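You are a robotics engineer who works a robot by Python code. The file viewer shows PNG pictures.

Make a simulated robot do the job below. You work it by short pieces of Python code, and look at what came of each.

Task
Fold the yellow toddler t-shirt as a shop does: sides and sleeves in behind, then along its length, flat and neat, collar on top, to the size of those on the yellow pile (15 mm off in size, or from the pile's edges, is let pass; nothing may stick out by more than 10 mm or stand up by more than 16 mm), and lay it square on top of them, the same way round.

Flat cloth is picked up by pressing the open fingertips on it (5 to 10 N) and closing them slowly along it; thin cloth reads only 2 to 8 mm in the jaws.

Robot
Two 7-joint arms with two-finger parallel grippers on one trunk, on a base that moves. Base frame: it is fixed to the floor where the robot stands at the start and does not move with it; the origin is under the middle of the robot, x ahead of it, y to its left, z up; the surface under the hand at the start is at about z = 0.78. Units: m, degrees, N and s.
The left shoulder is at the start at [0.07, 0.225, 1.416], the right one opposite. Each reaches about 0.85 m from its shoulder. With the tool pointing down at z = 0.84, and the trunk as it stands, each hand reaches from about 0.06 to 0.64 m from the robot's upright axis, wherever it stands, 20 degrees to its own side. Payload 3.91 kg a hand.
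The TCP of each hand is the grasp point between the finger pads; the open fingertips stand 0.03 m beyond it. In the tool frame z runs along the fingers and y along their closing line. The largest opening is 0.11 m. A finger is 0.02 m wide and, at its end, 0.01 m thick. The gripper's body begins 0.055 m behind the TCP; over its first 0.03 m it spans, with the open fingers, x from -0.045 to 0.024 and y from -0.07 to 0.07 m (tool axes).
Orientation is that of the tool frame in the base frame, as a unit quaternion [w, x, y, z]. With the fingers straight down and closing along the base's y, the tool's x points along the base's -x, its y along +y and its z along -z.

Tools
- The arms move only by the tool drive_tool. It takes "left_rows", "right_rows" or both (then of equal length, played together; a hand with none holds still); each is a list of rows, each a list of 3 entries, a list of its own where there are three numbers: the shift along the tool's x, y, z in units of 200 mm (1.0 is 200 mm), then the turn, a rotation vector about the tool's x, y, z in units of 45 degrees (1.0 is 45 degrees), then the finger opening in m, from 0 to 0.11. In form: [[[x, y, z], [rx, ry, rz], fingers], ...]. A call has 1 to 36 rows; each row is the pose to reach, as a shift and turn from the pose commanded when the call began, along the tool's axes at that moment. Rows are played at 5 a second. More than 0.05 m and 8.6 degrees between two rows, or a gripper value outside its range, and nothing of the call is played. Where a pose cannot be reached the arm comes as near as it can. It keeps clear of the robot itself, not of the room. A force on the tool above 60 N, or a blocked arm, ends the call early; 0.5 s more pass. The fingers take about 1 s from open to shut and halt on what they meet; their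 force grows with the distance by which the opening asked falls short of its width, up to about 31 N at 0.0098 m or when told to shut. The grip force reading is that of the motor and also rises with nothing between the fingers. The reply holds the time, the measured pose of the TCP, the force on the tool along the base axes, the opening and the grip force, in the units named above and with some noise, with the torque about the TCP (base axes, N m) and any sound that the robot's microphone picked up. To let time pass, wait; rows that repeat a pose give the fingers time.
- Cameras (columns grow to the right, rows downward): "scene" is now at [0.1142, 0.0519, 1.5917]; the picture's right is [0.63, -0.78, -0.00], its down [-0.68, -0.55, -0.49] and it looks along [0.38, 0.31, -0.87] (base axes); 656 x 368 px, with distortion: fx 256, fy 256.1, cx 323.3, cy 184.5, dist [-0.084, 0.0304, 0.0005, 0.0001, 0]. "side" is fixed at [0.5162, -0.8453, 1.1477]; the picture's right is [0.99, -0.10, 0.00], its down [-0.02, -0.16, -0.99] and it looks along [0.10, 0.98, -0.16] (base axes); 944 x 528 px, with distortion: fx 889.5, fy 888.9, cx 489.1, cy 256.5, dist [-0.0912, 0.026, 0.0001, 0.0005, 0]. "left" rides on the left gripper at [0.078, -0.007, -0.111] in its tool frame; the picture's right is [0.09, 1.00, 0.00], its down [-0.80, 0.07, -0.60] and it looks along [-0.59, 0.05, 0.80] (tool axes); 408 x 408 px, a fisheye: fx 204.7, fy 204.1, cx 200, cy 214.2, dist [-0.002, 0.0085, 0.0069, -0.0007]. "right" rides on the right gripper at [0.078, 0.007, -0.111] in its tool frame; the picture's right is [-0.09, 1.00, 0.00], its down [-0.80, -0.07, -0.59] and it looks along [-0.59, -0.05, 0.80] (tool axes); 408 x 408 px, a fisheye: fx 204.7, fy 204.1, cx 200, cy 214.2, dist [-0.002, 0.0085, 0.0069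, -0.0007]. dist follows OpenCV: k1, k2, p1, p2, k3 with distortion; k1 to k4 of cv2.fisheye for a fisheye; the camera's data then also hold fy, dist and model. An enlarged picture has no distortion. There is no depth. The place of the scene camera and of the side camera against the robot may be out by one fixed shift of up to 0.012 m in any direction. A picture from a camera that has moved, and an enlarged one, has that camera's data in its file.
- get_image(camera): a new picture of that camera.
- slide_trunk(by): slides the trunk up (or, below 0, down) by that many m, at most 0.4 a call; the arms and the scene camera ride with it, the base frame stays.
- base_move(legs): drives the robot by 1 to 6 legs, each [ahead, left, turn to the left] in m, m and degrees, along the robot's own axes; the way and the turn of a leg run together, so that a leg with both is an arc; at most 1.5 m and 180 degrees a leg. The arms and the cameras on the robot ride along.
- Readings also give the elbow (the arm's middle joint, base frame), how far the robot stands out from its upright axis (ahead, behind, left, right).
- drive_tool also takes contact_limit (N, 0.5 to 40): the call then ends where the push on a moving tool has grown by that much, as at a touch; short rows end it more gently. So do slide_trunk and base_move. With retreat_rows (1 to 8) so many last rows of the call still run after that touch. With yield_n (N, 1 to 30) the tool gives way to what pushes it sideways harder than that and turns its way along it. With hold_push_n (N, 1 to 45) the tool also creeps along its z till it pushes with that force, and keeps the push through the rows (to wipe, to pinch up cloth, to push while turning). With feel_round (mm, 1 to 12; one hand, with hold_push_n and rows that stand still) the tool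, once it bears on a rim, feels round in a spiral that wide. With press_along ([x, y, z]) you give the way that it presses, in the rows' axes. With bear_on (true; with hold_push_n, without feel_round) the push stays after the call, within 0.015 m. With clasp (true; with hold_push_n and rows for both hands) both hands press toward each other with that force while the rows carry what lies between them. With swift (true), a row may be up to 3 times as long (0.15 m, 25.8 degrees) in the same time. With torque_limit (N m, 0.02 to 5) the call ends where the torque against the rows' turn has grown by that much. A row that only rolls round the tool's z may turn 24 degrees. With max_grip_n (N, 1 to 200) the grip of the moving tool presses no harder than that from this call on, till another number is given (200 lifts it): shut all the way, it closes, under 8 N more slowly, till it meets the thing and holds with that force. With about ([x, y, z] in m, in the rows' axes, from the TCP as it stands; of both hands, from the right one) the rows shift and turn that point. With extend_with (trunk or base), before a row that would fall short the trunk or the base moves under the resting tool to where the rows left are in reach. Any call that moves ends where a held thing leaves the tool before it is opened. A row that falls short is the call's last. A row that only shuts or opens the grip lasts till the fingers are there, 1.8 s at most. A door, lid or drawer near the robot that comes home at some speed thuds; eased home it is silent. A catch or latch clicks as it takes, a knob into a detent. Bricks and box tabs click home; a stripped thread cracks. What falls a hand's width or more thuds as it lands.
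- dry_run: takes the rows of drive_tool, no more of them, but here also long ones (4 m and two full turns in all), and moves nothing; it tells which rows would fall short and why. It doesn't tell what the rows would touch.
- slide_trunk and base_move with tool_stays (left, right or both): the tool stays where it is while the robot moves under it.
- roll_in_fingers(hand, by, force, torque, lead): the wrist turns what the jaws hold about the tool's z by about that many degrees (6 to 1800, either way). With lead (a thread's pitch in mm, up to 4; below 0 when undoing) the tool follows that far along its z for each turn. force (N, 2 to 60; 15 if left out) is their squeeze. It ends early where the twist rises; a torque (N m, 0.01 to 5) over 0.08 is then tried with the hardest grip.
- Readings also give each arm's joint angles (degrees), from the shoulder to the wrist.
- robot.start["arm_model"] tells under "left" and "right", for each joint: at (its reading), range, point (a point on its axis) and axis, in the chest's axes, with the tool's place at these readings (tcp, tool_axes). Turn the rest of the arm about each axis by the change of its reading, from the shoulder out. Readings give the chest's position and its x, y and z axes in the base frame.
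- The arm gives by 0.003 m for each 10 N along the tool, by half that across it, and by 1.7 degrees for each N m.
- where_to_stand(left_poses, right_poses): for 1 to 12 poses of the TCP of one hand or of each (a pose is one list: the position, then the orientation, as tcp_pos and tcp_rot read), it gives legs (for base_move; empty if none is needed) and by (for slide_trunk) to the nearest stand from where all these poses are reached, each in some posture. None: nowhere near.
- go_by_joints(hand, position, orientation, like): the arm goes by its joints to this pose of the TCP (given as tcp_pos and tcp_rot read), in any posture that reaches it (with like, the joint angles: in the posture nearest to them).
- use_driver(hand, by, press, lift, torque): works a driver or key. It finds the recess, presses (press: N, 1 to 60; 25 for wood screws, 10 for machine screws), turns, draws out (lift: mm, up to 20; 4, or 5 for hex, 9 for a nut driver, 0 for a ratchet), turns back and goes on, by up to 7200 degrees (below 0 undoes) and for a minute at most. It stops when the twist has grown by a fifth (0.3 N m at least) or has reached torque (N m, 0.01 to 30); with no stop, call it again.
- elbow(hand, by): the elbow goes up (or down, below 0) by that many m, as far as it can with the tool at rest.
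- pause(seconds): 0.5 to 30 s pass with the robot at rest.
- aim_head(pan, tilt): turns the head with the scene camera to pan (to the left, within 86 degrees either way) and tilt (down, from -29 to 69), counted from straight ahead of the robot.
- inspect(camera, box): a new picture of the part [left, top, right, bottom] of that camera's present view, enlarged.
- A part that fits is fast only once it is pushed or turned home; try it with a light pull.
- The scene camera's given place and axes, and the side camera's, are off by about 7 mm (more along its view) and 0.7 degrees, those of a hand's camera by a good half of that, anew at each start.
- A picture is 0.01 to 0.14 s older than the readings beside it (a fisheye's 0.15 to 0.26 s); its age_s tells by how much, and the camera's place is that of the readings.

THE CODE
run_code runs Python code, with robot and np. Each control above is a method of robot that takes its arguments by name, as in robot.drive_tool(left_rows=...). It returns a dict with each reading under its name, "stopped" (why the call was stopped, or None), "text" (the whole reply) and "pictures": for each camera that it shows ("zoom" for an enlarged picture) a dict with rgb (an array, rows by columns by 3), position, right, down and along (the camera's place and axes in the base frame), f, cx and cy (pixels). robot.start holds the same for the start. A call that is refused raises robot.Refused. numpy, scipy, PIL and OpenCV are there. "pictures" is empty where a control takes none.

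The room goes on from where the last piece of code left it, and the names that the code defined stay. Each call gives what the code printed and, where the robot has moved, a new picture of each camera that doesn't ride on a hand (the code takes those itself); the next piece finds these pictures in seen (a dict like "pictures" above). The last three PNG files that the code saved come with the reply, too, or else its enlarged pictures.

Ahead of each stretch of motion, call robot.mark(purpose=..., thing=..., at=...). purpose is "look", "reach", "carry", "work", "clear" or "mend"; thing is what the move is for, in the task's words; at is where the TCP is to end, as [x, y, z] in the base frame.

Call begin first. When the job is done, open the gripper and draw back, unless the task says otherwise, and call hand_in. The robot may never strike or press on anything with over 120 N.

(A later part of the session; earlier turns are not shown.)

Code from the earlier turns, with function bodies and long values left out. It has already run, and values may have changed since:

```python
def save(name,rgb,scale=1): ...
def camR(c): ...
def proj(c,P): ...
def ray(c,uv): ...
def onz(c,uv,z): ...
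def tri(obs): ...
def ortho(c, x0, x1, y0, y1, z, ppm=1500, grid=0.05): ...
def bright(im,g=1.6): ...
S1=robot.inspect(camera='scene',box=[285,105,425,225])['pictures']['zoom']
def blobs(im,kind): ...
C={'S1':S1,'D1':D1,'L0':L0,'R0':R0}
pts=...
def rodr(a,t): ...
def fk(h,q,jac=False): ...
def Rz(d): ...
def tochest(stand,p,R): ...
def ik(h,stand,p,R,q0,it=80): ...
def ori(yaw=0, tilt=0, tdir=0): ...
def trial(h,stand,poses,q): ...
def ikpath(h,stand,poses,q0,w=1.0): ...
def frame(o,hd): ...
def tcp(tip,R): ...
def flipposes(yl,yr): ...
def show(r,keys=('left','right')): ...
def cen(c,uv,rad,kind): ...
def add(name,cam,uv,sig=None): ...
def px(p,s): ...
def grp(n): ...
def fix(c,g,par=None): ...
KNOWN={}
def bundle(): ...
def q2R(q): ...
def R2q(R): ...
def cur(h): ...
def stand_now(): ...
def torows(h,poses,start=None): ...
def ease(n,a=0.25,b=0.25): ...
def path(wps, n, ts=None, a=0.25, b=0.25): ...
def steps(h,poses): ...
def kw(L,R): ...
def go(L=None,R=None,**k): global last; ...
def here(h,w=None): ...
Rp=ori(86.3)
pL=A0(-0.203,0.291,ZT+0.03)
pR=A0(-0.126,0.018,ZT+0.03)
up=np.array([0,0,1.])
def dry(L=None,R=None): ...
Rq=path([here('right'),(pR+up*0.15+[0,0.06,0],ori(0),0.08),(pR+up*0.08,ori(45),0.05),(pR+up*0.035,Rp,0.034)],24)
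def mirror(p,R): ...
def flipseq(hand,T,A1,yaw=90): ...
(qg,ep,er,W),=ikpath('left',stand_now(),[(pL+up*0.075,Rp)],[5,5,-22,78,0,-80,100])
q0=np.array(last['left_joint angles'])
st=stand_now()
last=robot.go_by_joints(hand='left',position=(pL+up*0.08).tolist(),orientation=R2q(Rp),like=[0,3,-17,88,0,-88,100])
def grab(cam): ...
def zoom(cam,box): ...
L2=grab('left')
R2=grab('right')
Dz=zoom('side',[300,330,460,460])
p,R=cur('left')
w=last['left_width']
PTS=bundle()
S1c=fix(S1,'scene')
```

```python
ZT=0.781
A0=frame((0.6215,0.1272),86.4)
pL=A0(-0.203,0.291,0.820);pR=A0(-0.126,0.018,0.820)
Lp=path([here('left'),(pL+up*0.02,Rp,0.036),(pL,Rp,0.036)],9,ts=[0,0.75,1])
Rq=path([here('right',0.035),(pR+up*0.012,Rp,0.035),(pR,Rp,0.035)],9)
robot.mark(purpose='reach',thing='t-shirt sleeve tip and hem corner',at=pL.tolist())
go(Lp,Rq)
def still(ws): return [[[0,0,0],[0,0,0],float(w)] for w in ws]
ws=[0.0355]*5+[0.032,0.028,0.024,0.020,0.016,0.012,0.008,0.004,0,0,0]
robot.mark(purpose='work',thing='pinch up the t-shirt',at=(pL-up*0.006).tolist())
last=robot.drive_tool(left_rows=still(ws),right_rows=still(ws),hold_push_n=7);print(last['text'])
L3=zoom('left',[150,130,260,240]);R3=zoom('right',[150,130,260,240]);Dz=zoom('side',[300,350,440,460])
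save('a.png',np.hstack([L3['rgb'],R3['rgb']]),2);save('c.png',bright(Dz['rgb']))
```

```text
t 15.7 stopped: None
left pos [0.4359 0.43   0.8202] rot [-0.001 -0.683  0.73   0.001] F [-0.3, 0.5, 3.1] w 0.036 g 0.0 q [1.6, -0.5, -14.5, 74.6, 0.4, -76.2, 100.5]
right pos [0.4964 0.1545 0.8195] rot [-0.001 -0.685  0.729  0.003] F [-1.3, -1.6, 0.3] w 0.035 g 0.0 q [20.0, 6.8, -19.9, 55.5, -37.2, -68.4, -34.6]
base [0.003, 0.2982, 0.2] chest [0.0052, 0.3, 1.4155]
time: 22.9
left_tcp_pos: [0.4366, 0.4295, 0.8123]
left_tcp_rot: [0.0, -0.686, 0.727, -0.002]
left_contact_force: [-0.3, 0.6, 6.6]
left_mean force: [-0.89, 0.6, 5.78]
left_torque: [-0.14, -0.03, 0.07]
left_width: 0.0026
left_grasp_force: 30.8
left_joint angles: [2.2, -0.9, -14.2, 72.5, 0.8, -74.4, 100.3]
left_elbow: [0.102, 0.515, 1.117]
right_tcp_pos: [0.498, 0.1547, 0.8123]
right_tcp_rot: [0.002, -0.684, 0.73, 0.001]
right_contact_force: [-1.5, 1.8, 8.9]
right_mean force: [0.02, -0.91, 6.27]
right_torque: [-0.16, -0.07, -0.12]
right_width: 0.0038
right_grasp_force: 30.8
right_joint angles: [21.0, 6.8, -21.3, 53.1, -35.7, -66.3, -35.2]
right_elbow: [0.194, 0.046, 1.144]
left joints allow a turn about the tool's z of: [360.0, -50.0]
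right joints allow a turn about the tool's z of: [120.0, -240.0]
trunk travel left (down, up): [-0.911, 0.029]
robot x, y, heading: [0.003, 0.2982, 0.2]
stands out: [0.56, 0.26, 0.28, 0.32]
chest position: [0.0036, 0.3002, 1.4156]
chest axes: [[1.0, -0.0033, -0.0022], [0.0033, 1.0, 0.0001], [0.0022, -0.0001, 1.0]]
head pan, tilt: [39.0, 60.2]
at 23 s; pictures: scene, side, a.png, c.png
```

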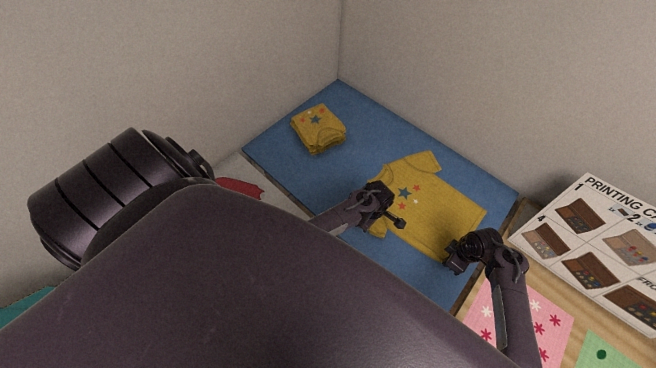

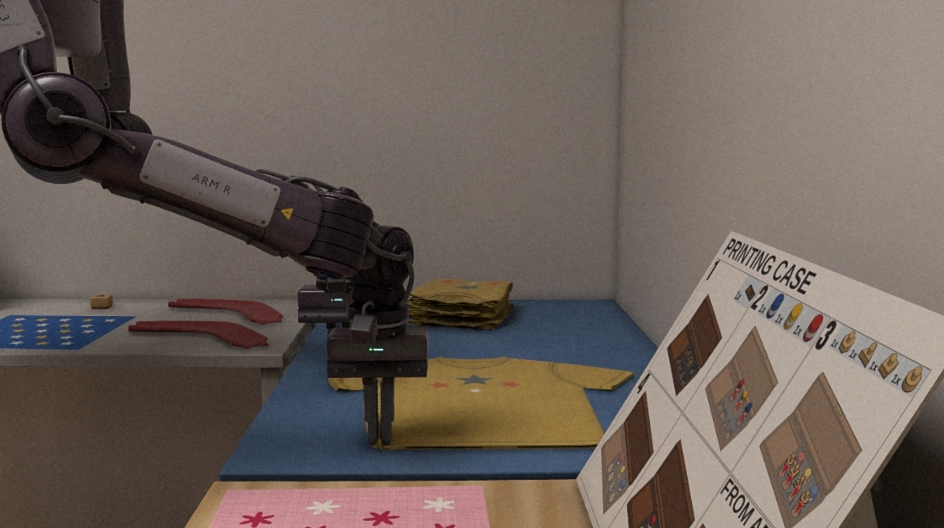

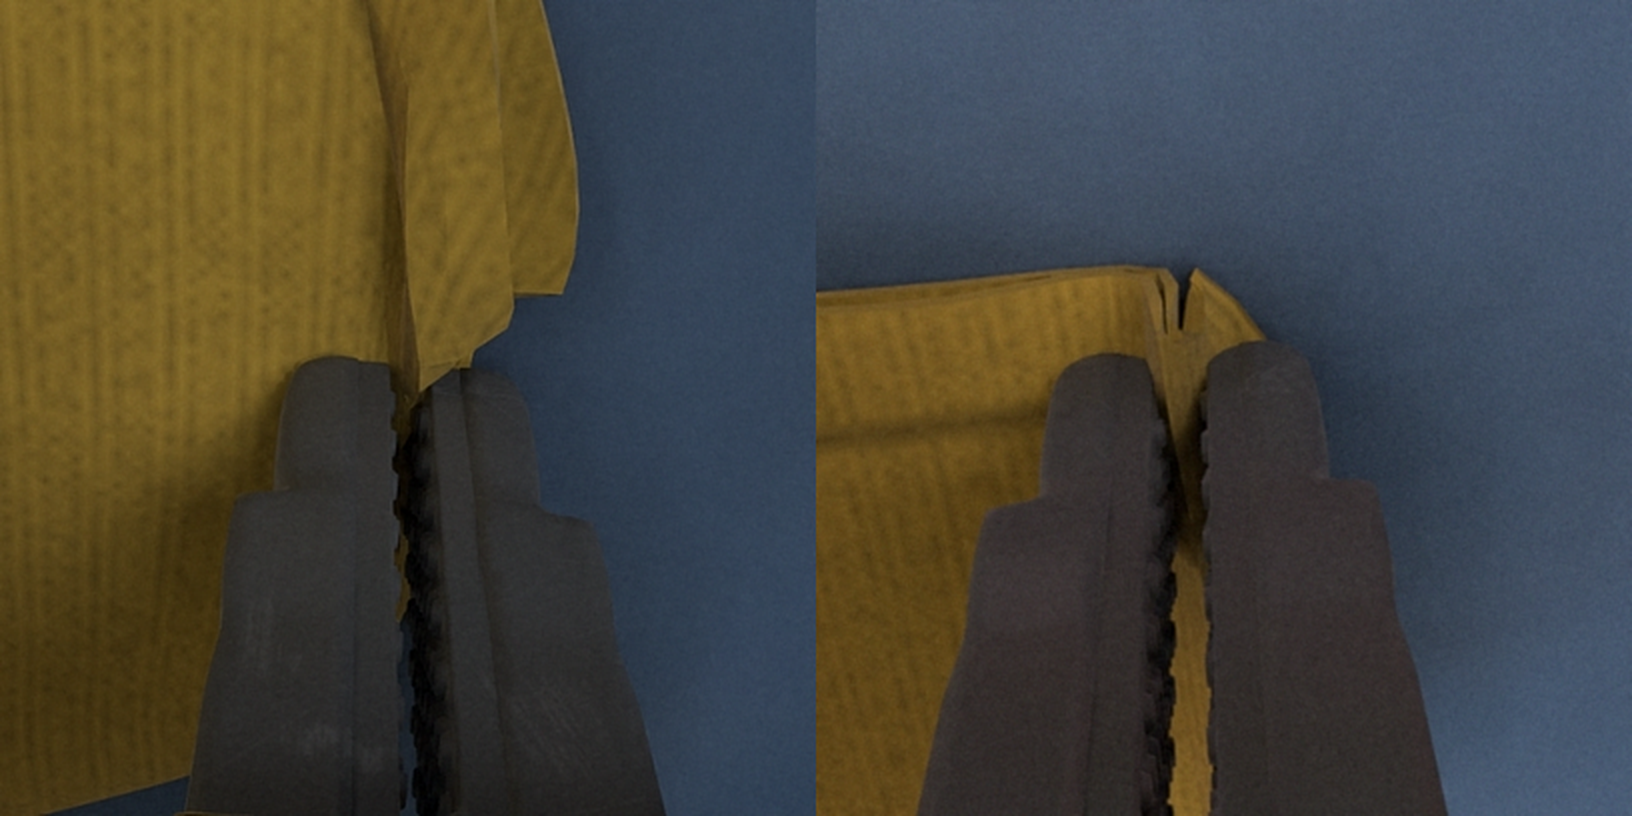

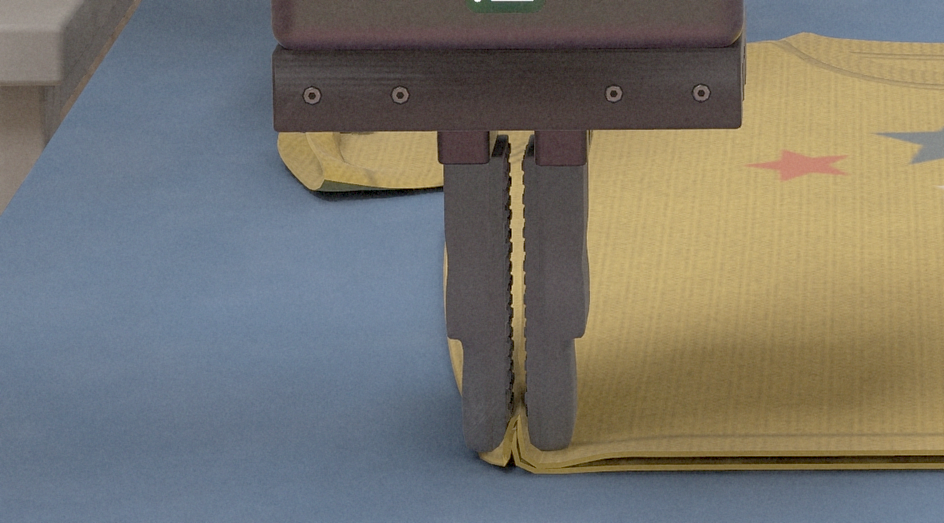

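```python
def tip(h):
    p,R=cur(h);return p+0.03*R[:,2]
def tpath(h,wps,n,ts=None,a=0.2,b=0.2,w=0.0):
    # waypoints of the fingertip point: (tip, R)
    ps=path([(tip(h),cur(h)[1],w)]+[(np.array(t,float),R,w) for t,R in wps],n,ts,a,b)
    return [(tcp(t,R),R,ww) for t,R,ww in ps]
def O(hd,t): return ori(hd,t,hd-90)
def liftpaths(xl,xr,Tl,Tr,hd=82,yr=0.275):
    yl=yr+np.sqrt(0.272**2-(xl-xr)**2)
    Lw=[((0.445,0.43,ZT+0.115),O(86,Tl*0.25)),((0.475,0.43+(yl-0.43)*0.35,ZT+0.28),O(85,Tl*0.7)),((xl,yl,ZT+0.45),O(hd,Tl))]
    Rw=[((0.485,0.156,ZT+0.05),O(86,Tr*0.25)),((0.475,0.156+(yr-0.156)*0.35,ZT+0.203),O(85,Tr*0.7)),((xr,yr,ZT+0.373),O(hd,Tr))]
    ts=[0,0.25,0.6,1]
    return tpath('left',Lw,26,ts),tpath('right',Rw,26,ts)
for cfg in [(0.40,0.39,70,40),(0.40,0.41,60,45),(0.42,0.42,65,50),(0.51,0.47,65,55),(0.51,0.47,70,70)]:
    print(cfg,end=' ');Lp,Rq=liftpaths(*cfg);dry(Lp,Rq)
```

```text
(0.4, 0.39, 70, 40) steps (np.float64(0.0229), np.float64(4.0)) (np.float64(0.024), np.float64(2.3)) | left hand would fall short: row 20, 21, 22, 23, 24, 25, 26 (row 20: joint 4 at its end (1 is at the shoulder); short by 0.005 m and 0.0 degrees; the last pose is in reach with the trunk moved by -0.3 m; with extend_with the robot looks for a place from which the rows are in reach)
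(0.4, 0.41, 60, 45) steps (np.float64(0.0231), np.float64(3.5)) (np.float64(0.0229), np.float64(2.6)) | left hand would fall short: row 21, 22, 23, 24, 25, 26 (row 21: the arm would meet the robot's body; short by 0.019 m and 2.0 degrees; the last pose is in reach with the trunk moved by -0.3 m; with extend_with the robot looks for a place from which the rows are in reach)
(0.42, 0.42, 65, 50) steps (np.float64(0.0218), np.float64(3.8)) (np.float64(0.0228), np.float64(2.9)) | left hand would fall short: row 21, 22, 23, 24, 25, 26 (row 21: joint 4 at its end (1 is at the shoulder); short by 0.018 m and 2.0 degrees; the last pose is in reach with the trunk moved by -0.3 m; with extend_with the robot looks for a place from which the rows are in reach)
(0.51, 0.47, 65, 55) steps (np.float64(0.0216), np.float64(3.8)) (np.float64(0.0227), np.float64(3.2)) | every row is in reach
(0.51, 0.47, 70, 70) steps (np.float64(0.0215), np.float64(4.0)) (np.float64(0.0223), np.float64(4.0)) | every row is in reach
at 23 s; pictures: scene, side
```

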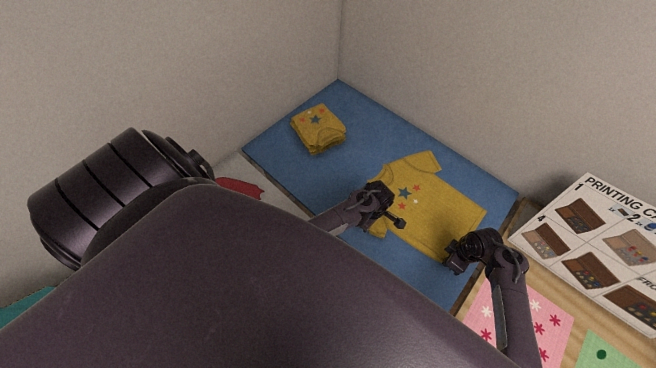

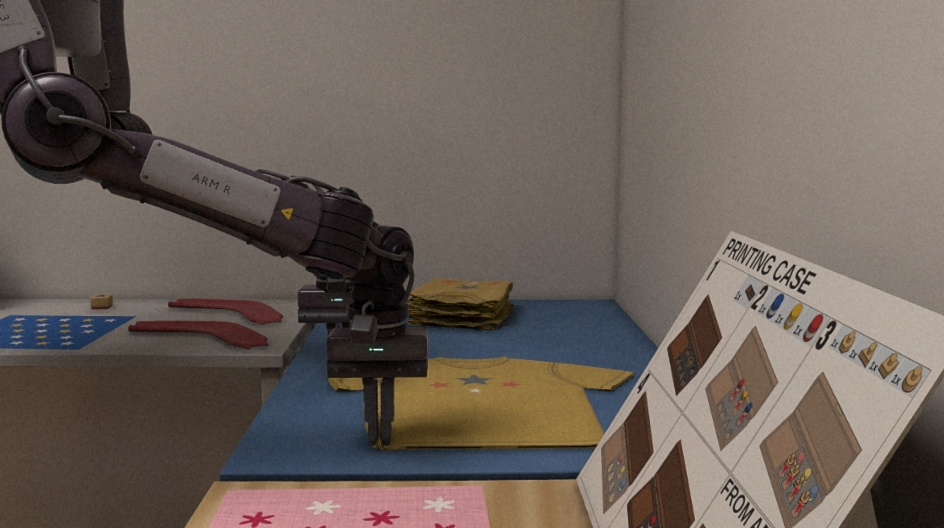

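```python
Lp,Rq=liftpaths(0.475,0.432,65,48,hd=81,yr=0.29)
r=dry(Lp,Rq)
d=[np.linalg.norm((a[0]+0.03*a[1][:,2])-(b[0]+0.03*b[1][:,2])) for a,b in zip(Lp,Rq)];print(np.round(d,3))
if 'every row' in r['text']:
    robot.mark(purpose='work',thing='turn the t-shirt over',at=Lp[-1][0].tolist())
    go(Lp,Rq)
    Dz=zoom('side',[220,0,560,440]);save('a.png',bright(Dz['rgb'],1.3),1.5)
    save('b.png',np.hstack([grab('left')['rgb'],grab('right')['rgb']]),2)
```

```text
steps (np.float64(0.022), np.float64(3.8)) (np.float64(0.0231), np.float64(2.8)) | every row is in reach
[0.281 0.281 0.281 0.281 0.282 0.283 0.284 0.285 0.286 0.286 0.285 0.284
 0.284 0.283 0.283 0.283 0.283 0.282 0.282 0.282 0.282 0.282 0.282 0.283
 0.283 0.283]
t 31.3 stopped: None
left pos [0.4509 0.5631 1.2413] rot [ 0.345 -0.548  0.643 -0.409] F [3.7, 0.9, -5.8] w 0.0024 g 30.9 q [-8.4, 4.0, 34.5, 144.2, -75.4, -46.1, 147.7]
right pos [0.4091 0.2942 1.171 ] rot [ 0.262 -0.595  0.694 -0.309] F [-0.5, -1.0, 1.3] w 0.0036 g 31.1 q [121.5, -13.4, -119.0, 122.2, -81.8, -21.7, 144.3]
base [0.003, 0.2982, 0.2] chest [0.0045, 0.3016, 1.4153]
at 32 s; pictures: scene, side, a.png, b.png
```

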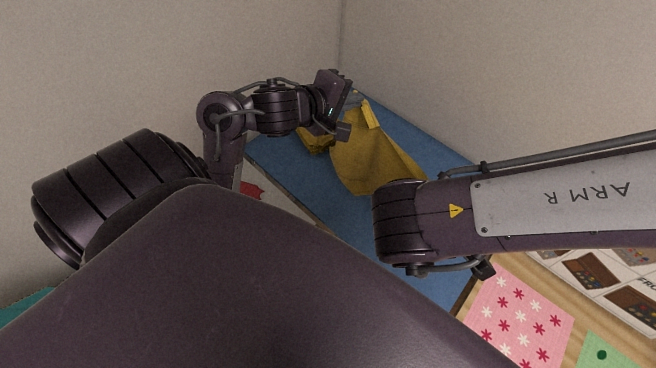

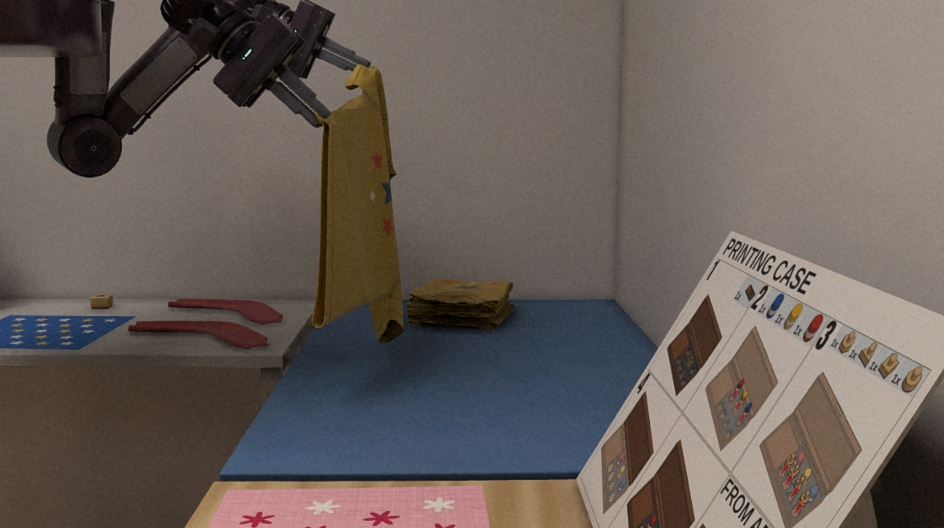

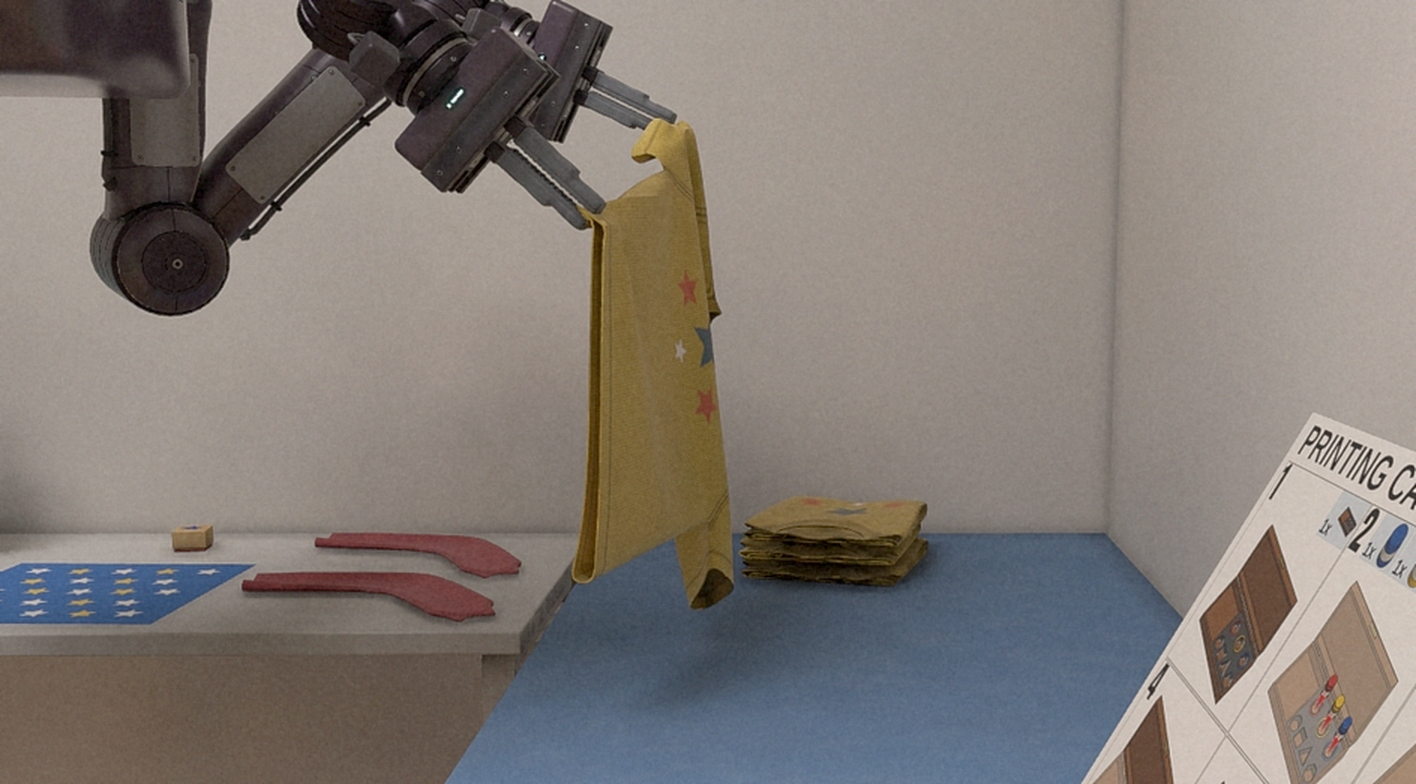

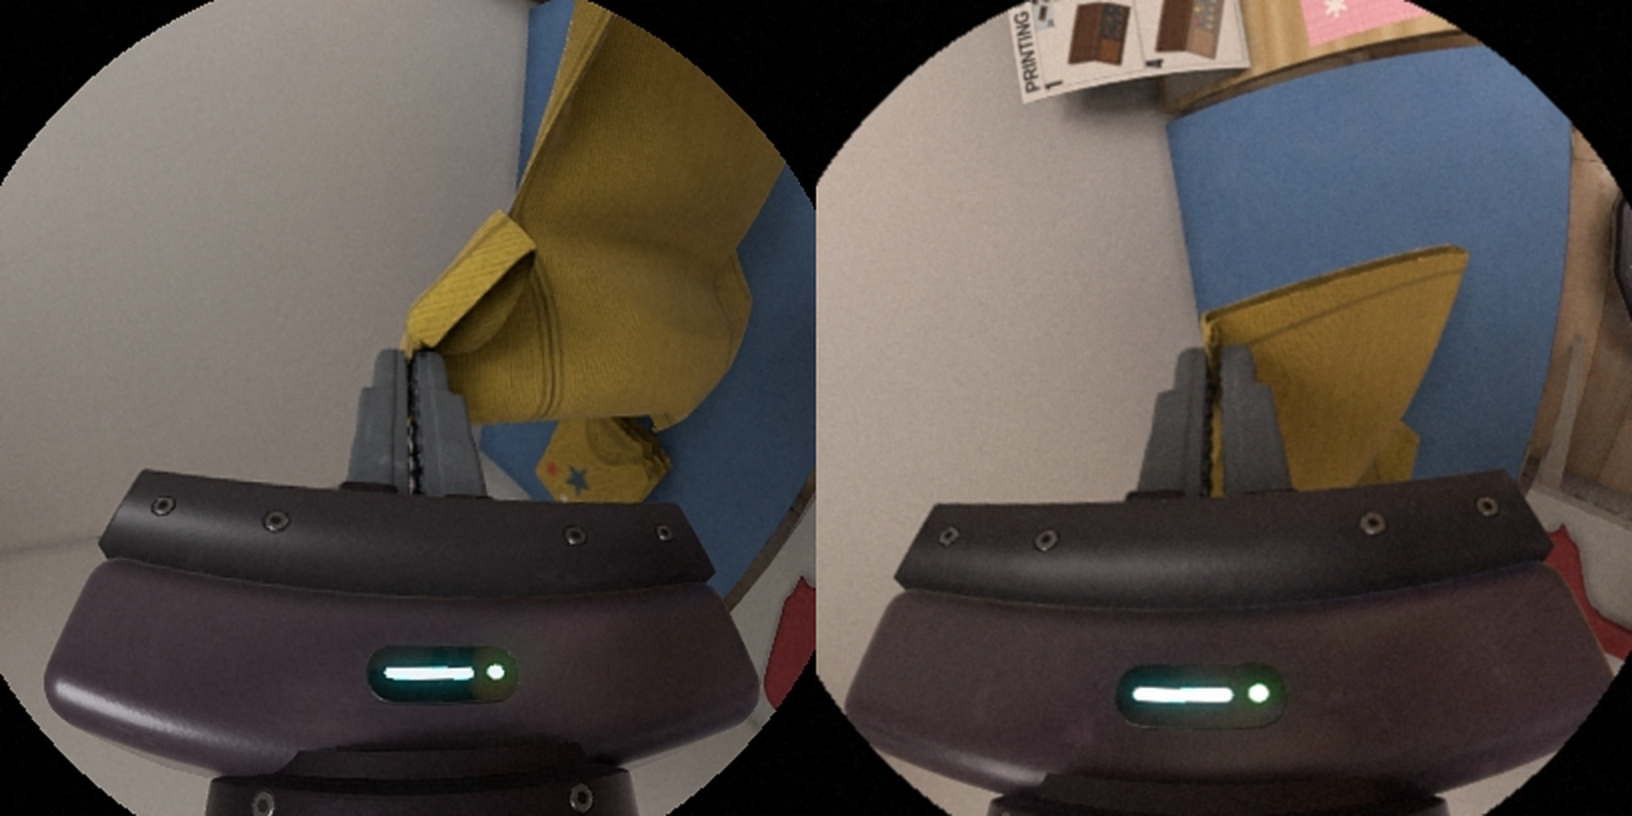

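```python
Dh=fix(grab('side'),'side')
def ony(c,uv,y):
    D=ray(c,uv)[0];p=np.array(c['position']);return p+D*(y-p[1])/D[1]
print('tips',tip('left').round(3),tip('right').round(3),'elbows',last['left_elbow'],last['right_elbow'])
print('sleeve bottom',ony(Dh,(388,342),0.53).round(3),'hem bottom',ony(Dh,(318,327),0.28).round(3))
tl,tr=tip('left'),tip('right');eu=np.array([np.sin(np.radians(81)),-np.cos(np.radians(81)),0])
for du,dz,Tl,Tr in [(0.17,0.15,45,35),(0.21,0.18,40,30),(0.24,0.21,35,30)]:
    Lp=tpath('left',[(tl+eu*du-up*dz,O(81,Tl))],18);Rq=tpath('right',[(tr+eu*du-up*dz,O(81,Tr))],18)
    print(du,dz,end=' ');dry(Lp,Rq)
```

```text
tips [0.478 0.559 1.228] [0.431 0.291 1.151] elbows [0.044, 0.557, 1.118] [0.32, 0.161, 1.558]
sleeve bottom [0.504 0.53  0.809] hem bottom [0.419 0.28  0.893]
0.17 0.15 steps (np.float64(0.0147), np.float64(1.3)) (np.float64(0.0148), np.float64(0.8)) | every row is in reach
0.21 0.18 steps (np.float64(0.018), np.float64(1.6)) (np.float64(0.0181), np.float64(1.2)) | every row is in reach
0.24 0.21 steps (np.float64(0.0208), np.float64(1.9)) (np.float64(0.0208), np.float64(1.2)) | every row is in reach
at 32 s; pictures: scene, side
```

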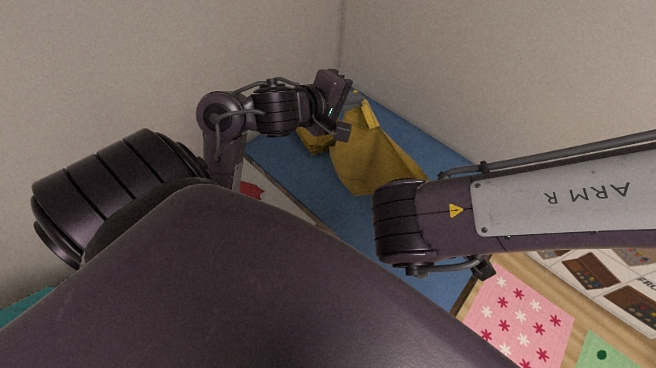

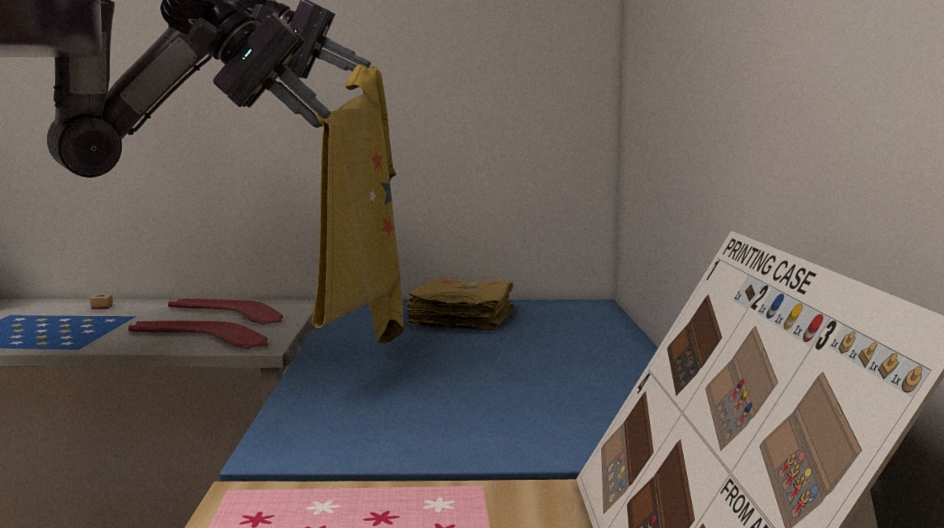

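```python
save('a.png',np.hstack([bright(ortho(fix(L2,'left'),-0.9,0.4,-0.3,1.0,0.0,ppm=500,grid=0.1),1.2),bright(ortho(fix(R2,'right'),-0.9,0.4,-0.3,1.0,0.0,ppm=500,grid=0.1),1.2)]))
```

```text
at 32 s; pictures: a.png
```

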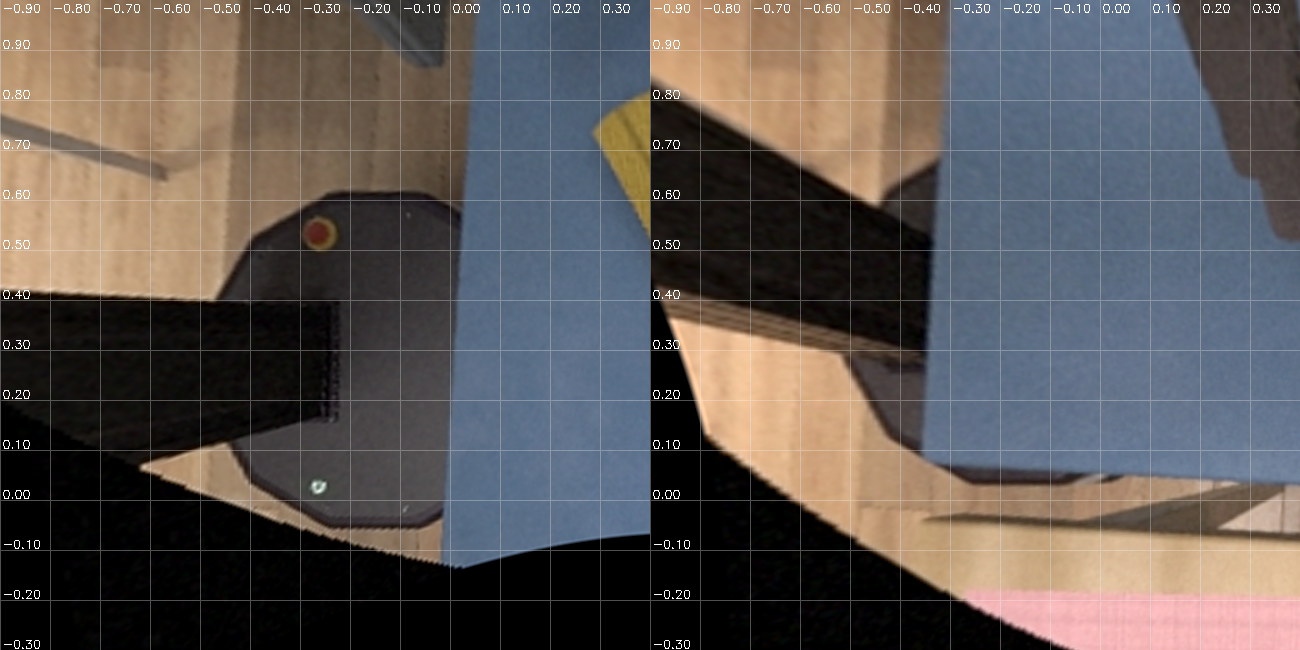

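```python
robot.mark(purpose='carry',thing='yellow toddler t-shirt',at=(cur('left')[0]-[0.11,0,0]).tolist())
last=robot.base_move(legs=[[-0.11,0,0]]);show(last)
Dh=fix(grab('side'),'side');save('a.png',bright(Dh['rgb'][:450,150:560],1.3),1.5)
tl,tr=tip('left'),tip('right');print(tl,tr)
seq=[(0.02,0.026,0.12),(0.095,0.08,0.45),(0.215,0.18,1.0)]
Lp=tpath('left',[(tl+eu*du-up*dz,O(81,65-25*s)) for du,dz,s in seq],22)
Rq=tpath('right',[(tr+eu*du-up*dz,O(81,48-18*s)) for du,dz,s in seq],22)
r=dry(Lp,Rq)
```

```text
t 33.9 stopped: None
left pos [0.3411 0.564  1.2417] rot [ 0.346 -0.548  0.642 -0.409] F [3.1, -0.7, -4.2] w 0.0024 g 30.9 q [-8.4, 3.9, 34.4, 144.1, -75.3, -46.1, 147.6]
right pos [0.2999 0.2953 1.1717] rot [ 0.262 -0.596  0.693 -0.31 ] F [-0.4, -2.0, 1.0] w 0.0036 g 31.1 q [121.5, -13.4, -119.1, 122.1, -81.7, -21.8, 144.1]
base [-0.1031, 0.2984, -0.1] chest [-0.1056, 0.302, 1.4154]
[0.36789017 0.55961946 1.22892904] [0.32187497 0.29178006 1.15158257]
steps (np.float64(0.0152), np.float64(1.3)) (np.float64(0.0153), np.float64(1.0)) | every row is in reach
at 34 s; pictures: scene, side, a.png
```

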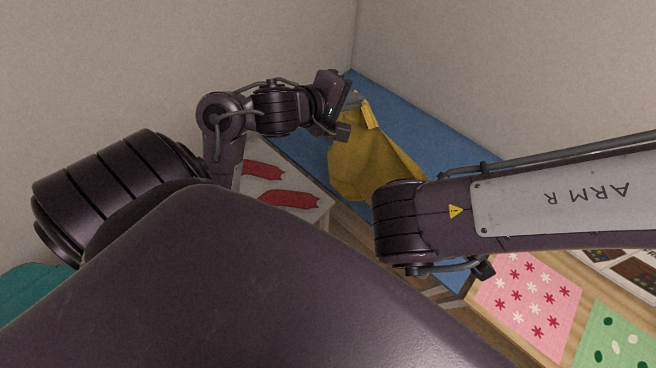

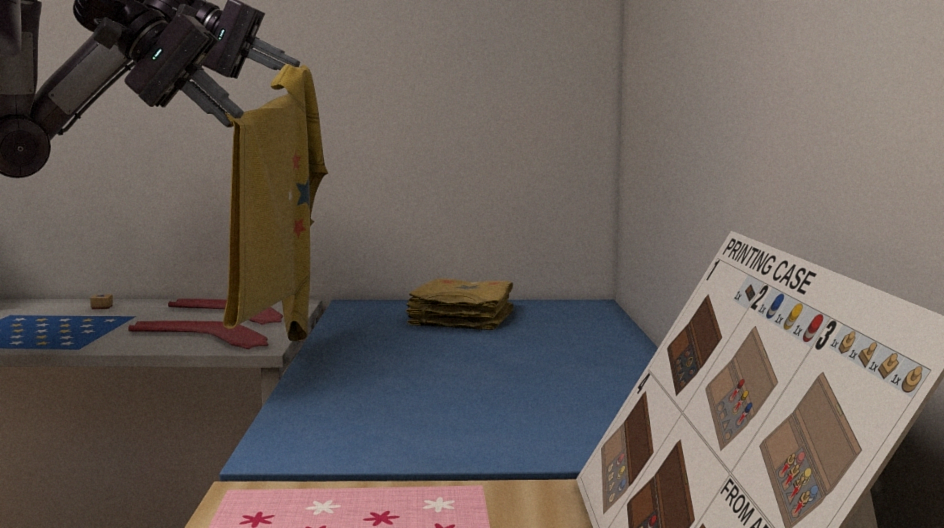

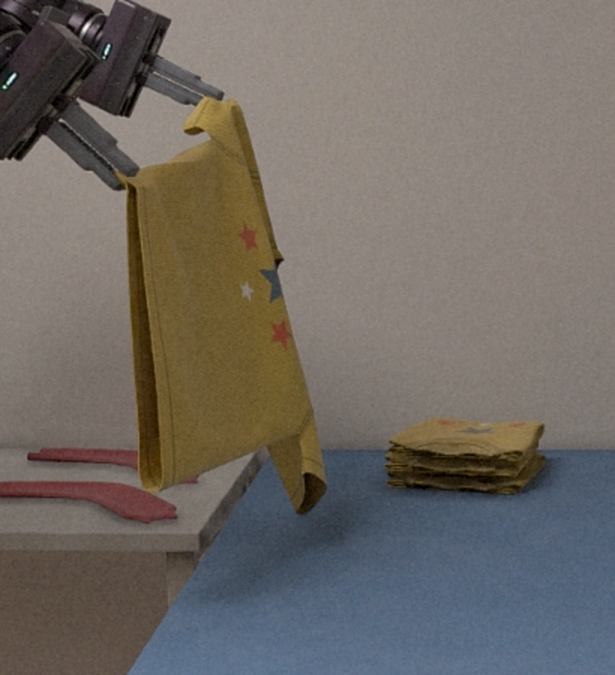

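```python
Dh=fix(grab('side'),'side')
robot.mark(purpose='work',thing='lay the t-shirt face down',at=Lp[-1][0].tolist())
go(Lp,Rq)
D4=zoom('side',[250,150,560,440]);save('a.png',bright(D4['rgb'],1.3),1.5)
save('b.png',np.hstack([grab('left')['rgb'],grab('right')['rgb']]),2)
print(last['left_elbow'],last['right_elbow'],last['stands out'])
```

```text
t 42.8 stopped: None
left pos [0.5627 0.5288 1.0707] rot [ 0.222 -0.61   0.715 -0.26 ] F [1.6, 0.9, -3.0] w 0.0022 g 31.3 q [22.4, 11.5, -1.0, 83.6, -34.9, -60.5, 118.9]
right pos [0.5216 0.2605 0.9965] rot [ 0.169 -0.626  0.735 -0.196] F [-0.4, -1.8, 1.5] w 0.0036 g 30.8 q [86.1, 3.9, -123.3, 65.0, -48.9, -19.2, 73.5]
base [-0.1027, 0.2983, -0.1] chest [-0.099, 0.3012, 1.4154]
[0.095, 0.584, 1.151] [0.262, 0.071, 1.384] [0.7, 0.26, 0.35, 0.31]
at 43 s; pictures: scene, side, a.png, b.png
```

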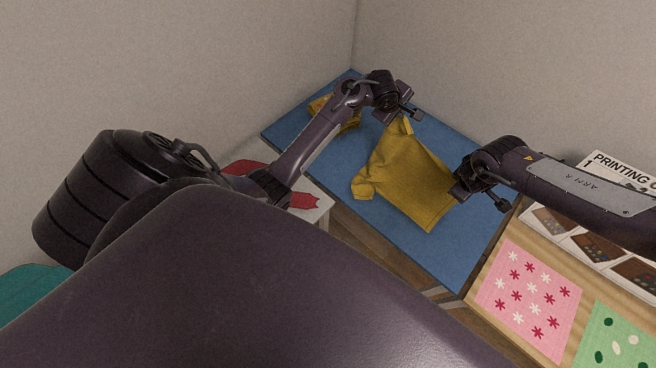

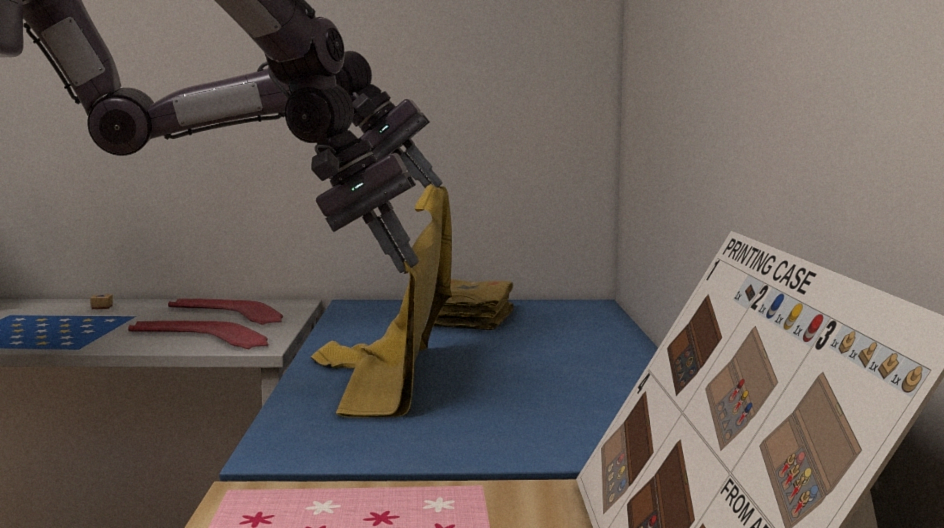

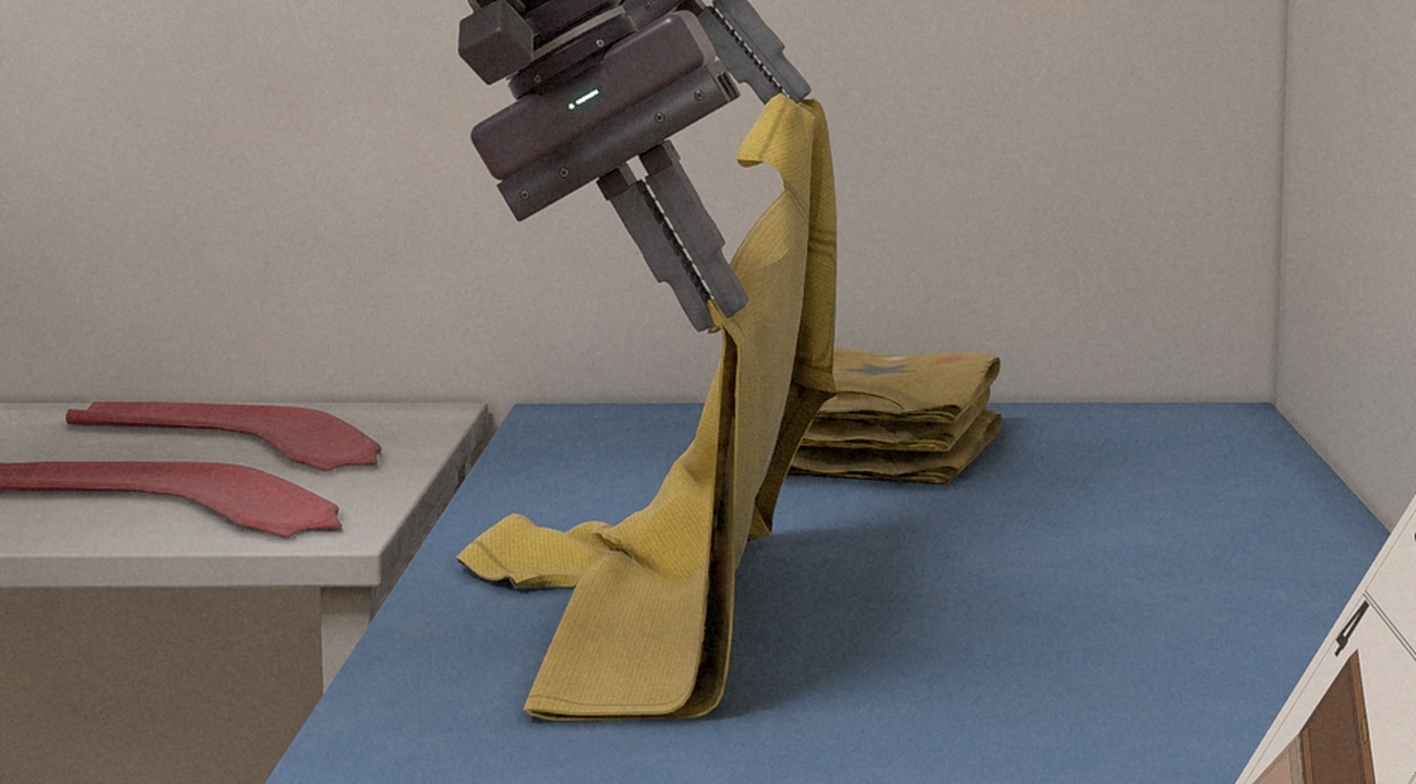

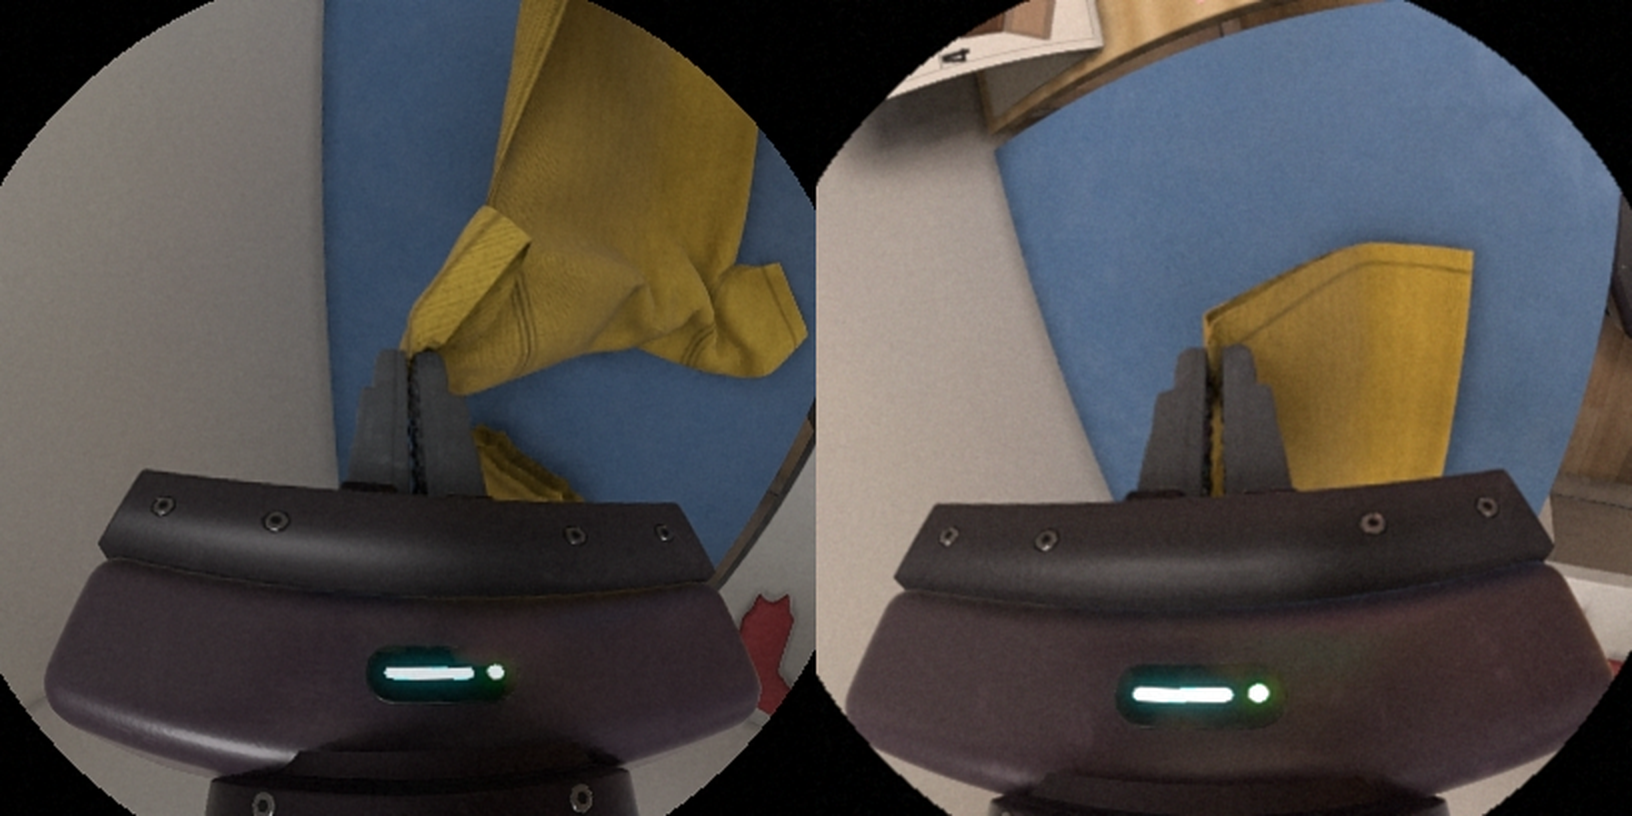

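```python
robot.mark(purpose='work',thing='lay the t-shirt face down',at=cur('left')[0].tolist())
last=robot.base_move(legs=[[0.21,0.02,0]],tool_stays='both');show(last);print(last['left_elbow'],last['right_elbow'],last['stands out'])
def szoom(P,half=0.25,cam='scene'):
    c=grab(cam);q=proj(c,[np.array(P)+[a,b,0] for a in(-half,half) for b in(-half,half)])
    H,W=c['rgb'].shape[:2]
    box=[max(q[:,0].min(),0),max(q[:,1].min(),0),min(q[:,0].max(),W-1),min(q[:,1].max(),H-1)]
    return fix(zoom(cam,box),cam)
S5=szoom((0.55,0.42,0.79),0.2)
save('a.png',ortho(S5,0.33,0.85,0.15,0.70,0.785,ppm=1600))
```

```text
t 48.2 stopped: None
left pos [0.5595 0.5315 1.0711] rot [ 0.222 -0.611  0.714 -0.259] F [1.5, -0.1, -3.3] w 0.0022 g 31.2 q [-16.8, 11.3, 5.6, 126.7, -40.3, -63.8, 126.8]
right pos [0.5198 0.2625 0.9968] rot [ 0.17  -0.628  0.734 -0.196] F [0.3, -0.7, 1.6] w 0.0036 g 31.2 q [86.0, 13.0, -123.0, 108.2, -66.1, -43.3, 105.3]
base [0.1012, 0.3184, -0.0] chest [0.1061, 0.3214, 1.4154]
[0.106, 0.606, 1.129] [0.467, 0.045, 1.384] [0.49, 0.26, 0.34, 0.34]
at 48 s; pictures: scene, side, a.png
```

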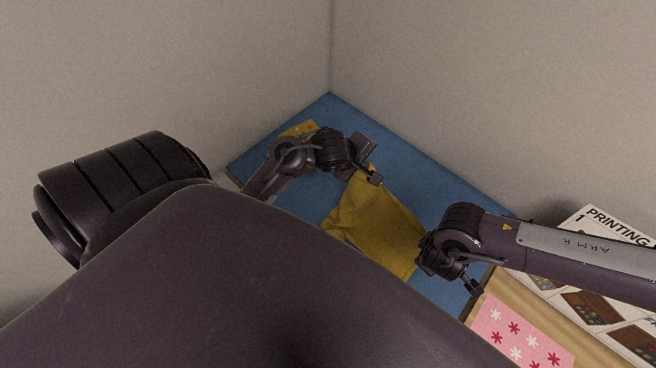

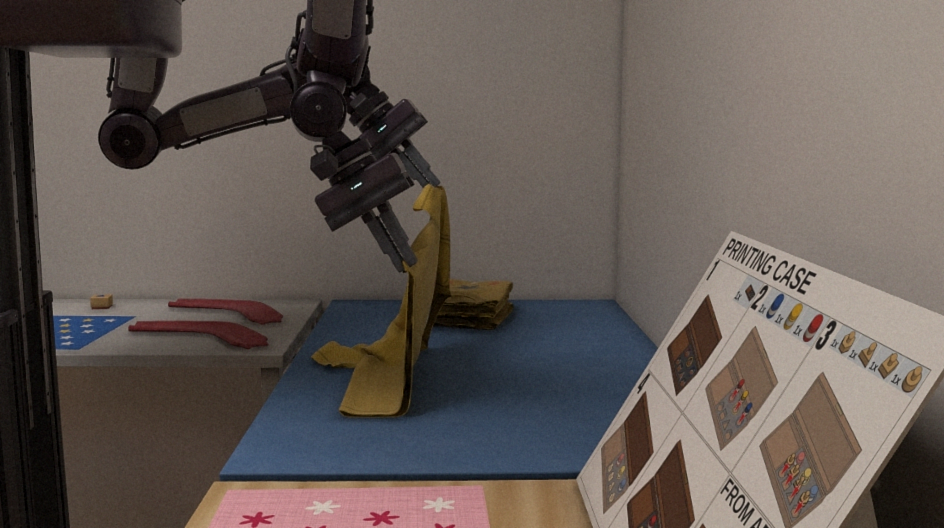

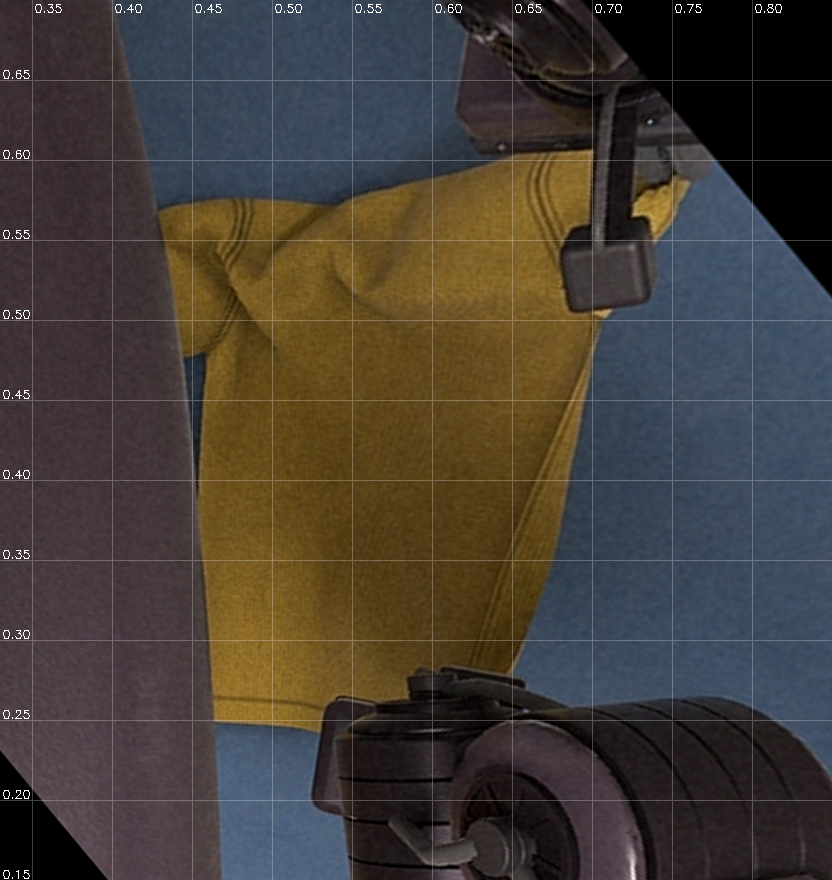

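```python
tl,tr=tip('left'),tip('right');print(tl,tr)
Lw=[((0.70,0.513,ZT+0.185),O(82,36)),((0.793,0.503,ZT+0.09),O(83,32))]
Rw=[((0.632,0.248,ZT+0.118),O(82,25)),((0.702,0.240,ZT+0.045),O(83,20))]
Lp=tpath('left',Lw,22,[0,0.52,1]);Rq=tpath('right',Rw,22,[0,0.52,1])
dry(Lp,Rq)
print(np.round([np.linalg.norm((a[0]+0.03*a[1][:,2])-(b[0]+0.03*b[1][:,2])) for a,b in zip(Lp,Rq)],3))
```

```text
[0.57851527 0.52854143 1.04808552] [0.5346653  0.26027477 0.97083712]
steps (np.float64(0.0153), np.float64(0.5)) (np.float64(0.0129), np.float64(0.6)) | every row is in reach
[0.283 0.283 0.282 0.282 0.282 0.282 0.282 0.282 0.282 0.282 0.282 0.282
 0.282 0.282 0.282 0.282 0.282 0.282 0.282 0.282 0.282 0.282]
at 48 s; pictures: scene, side
```

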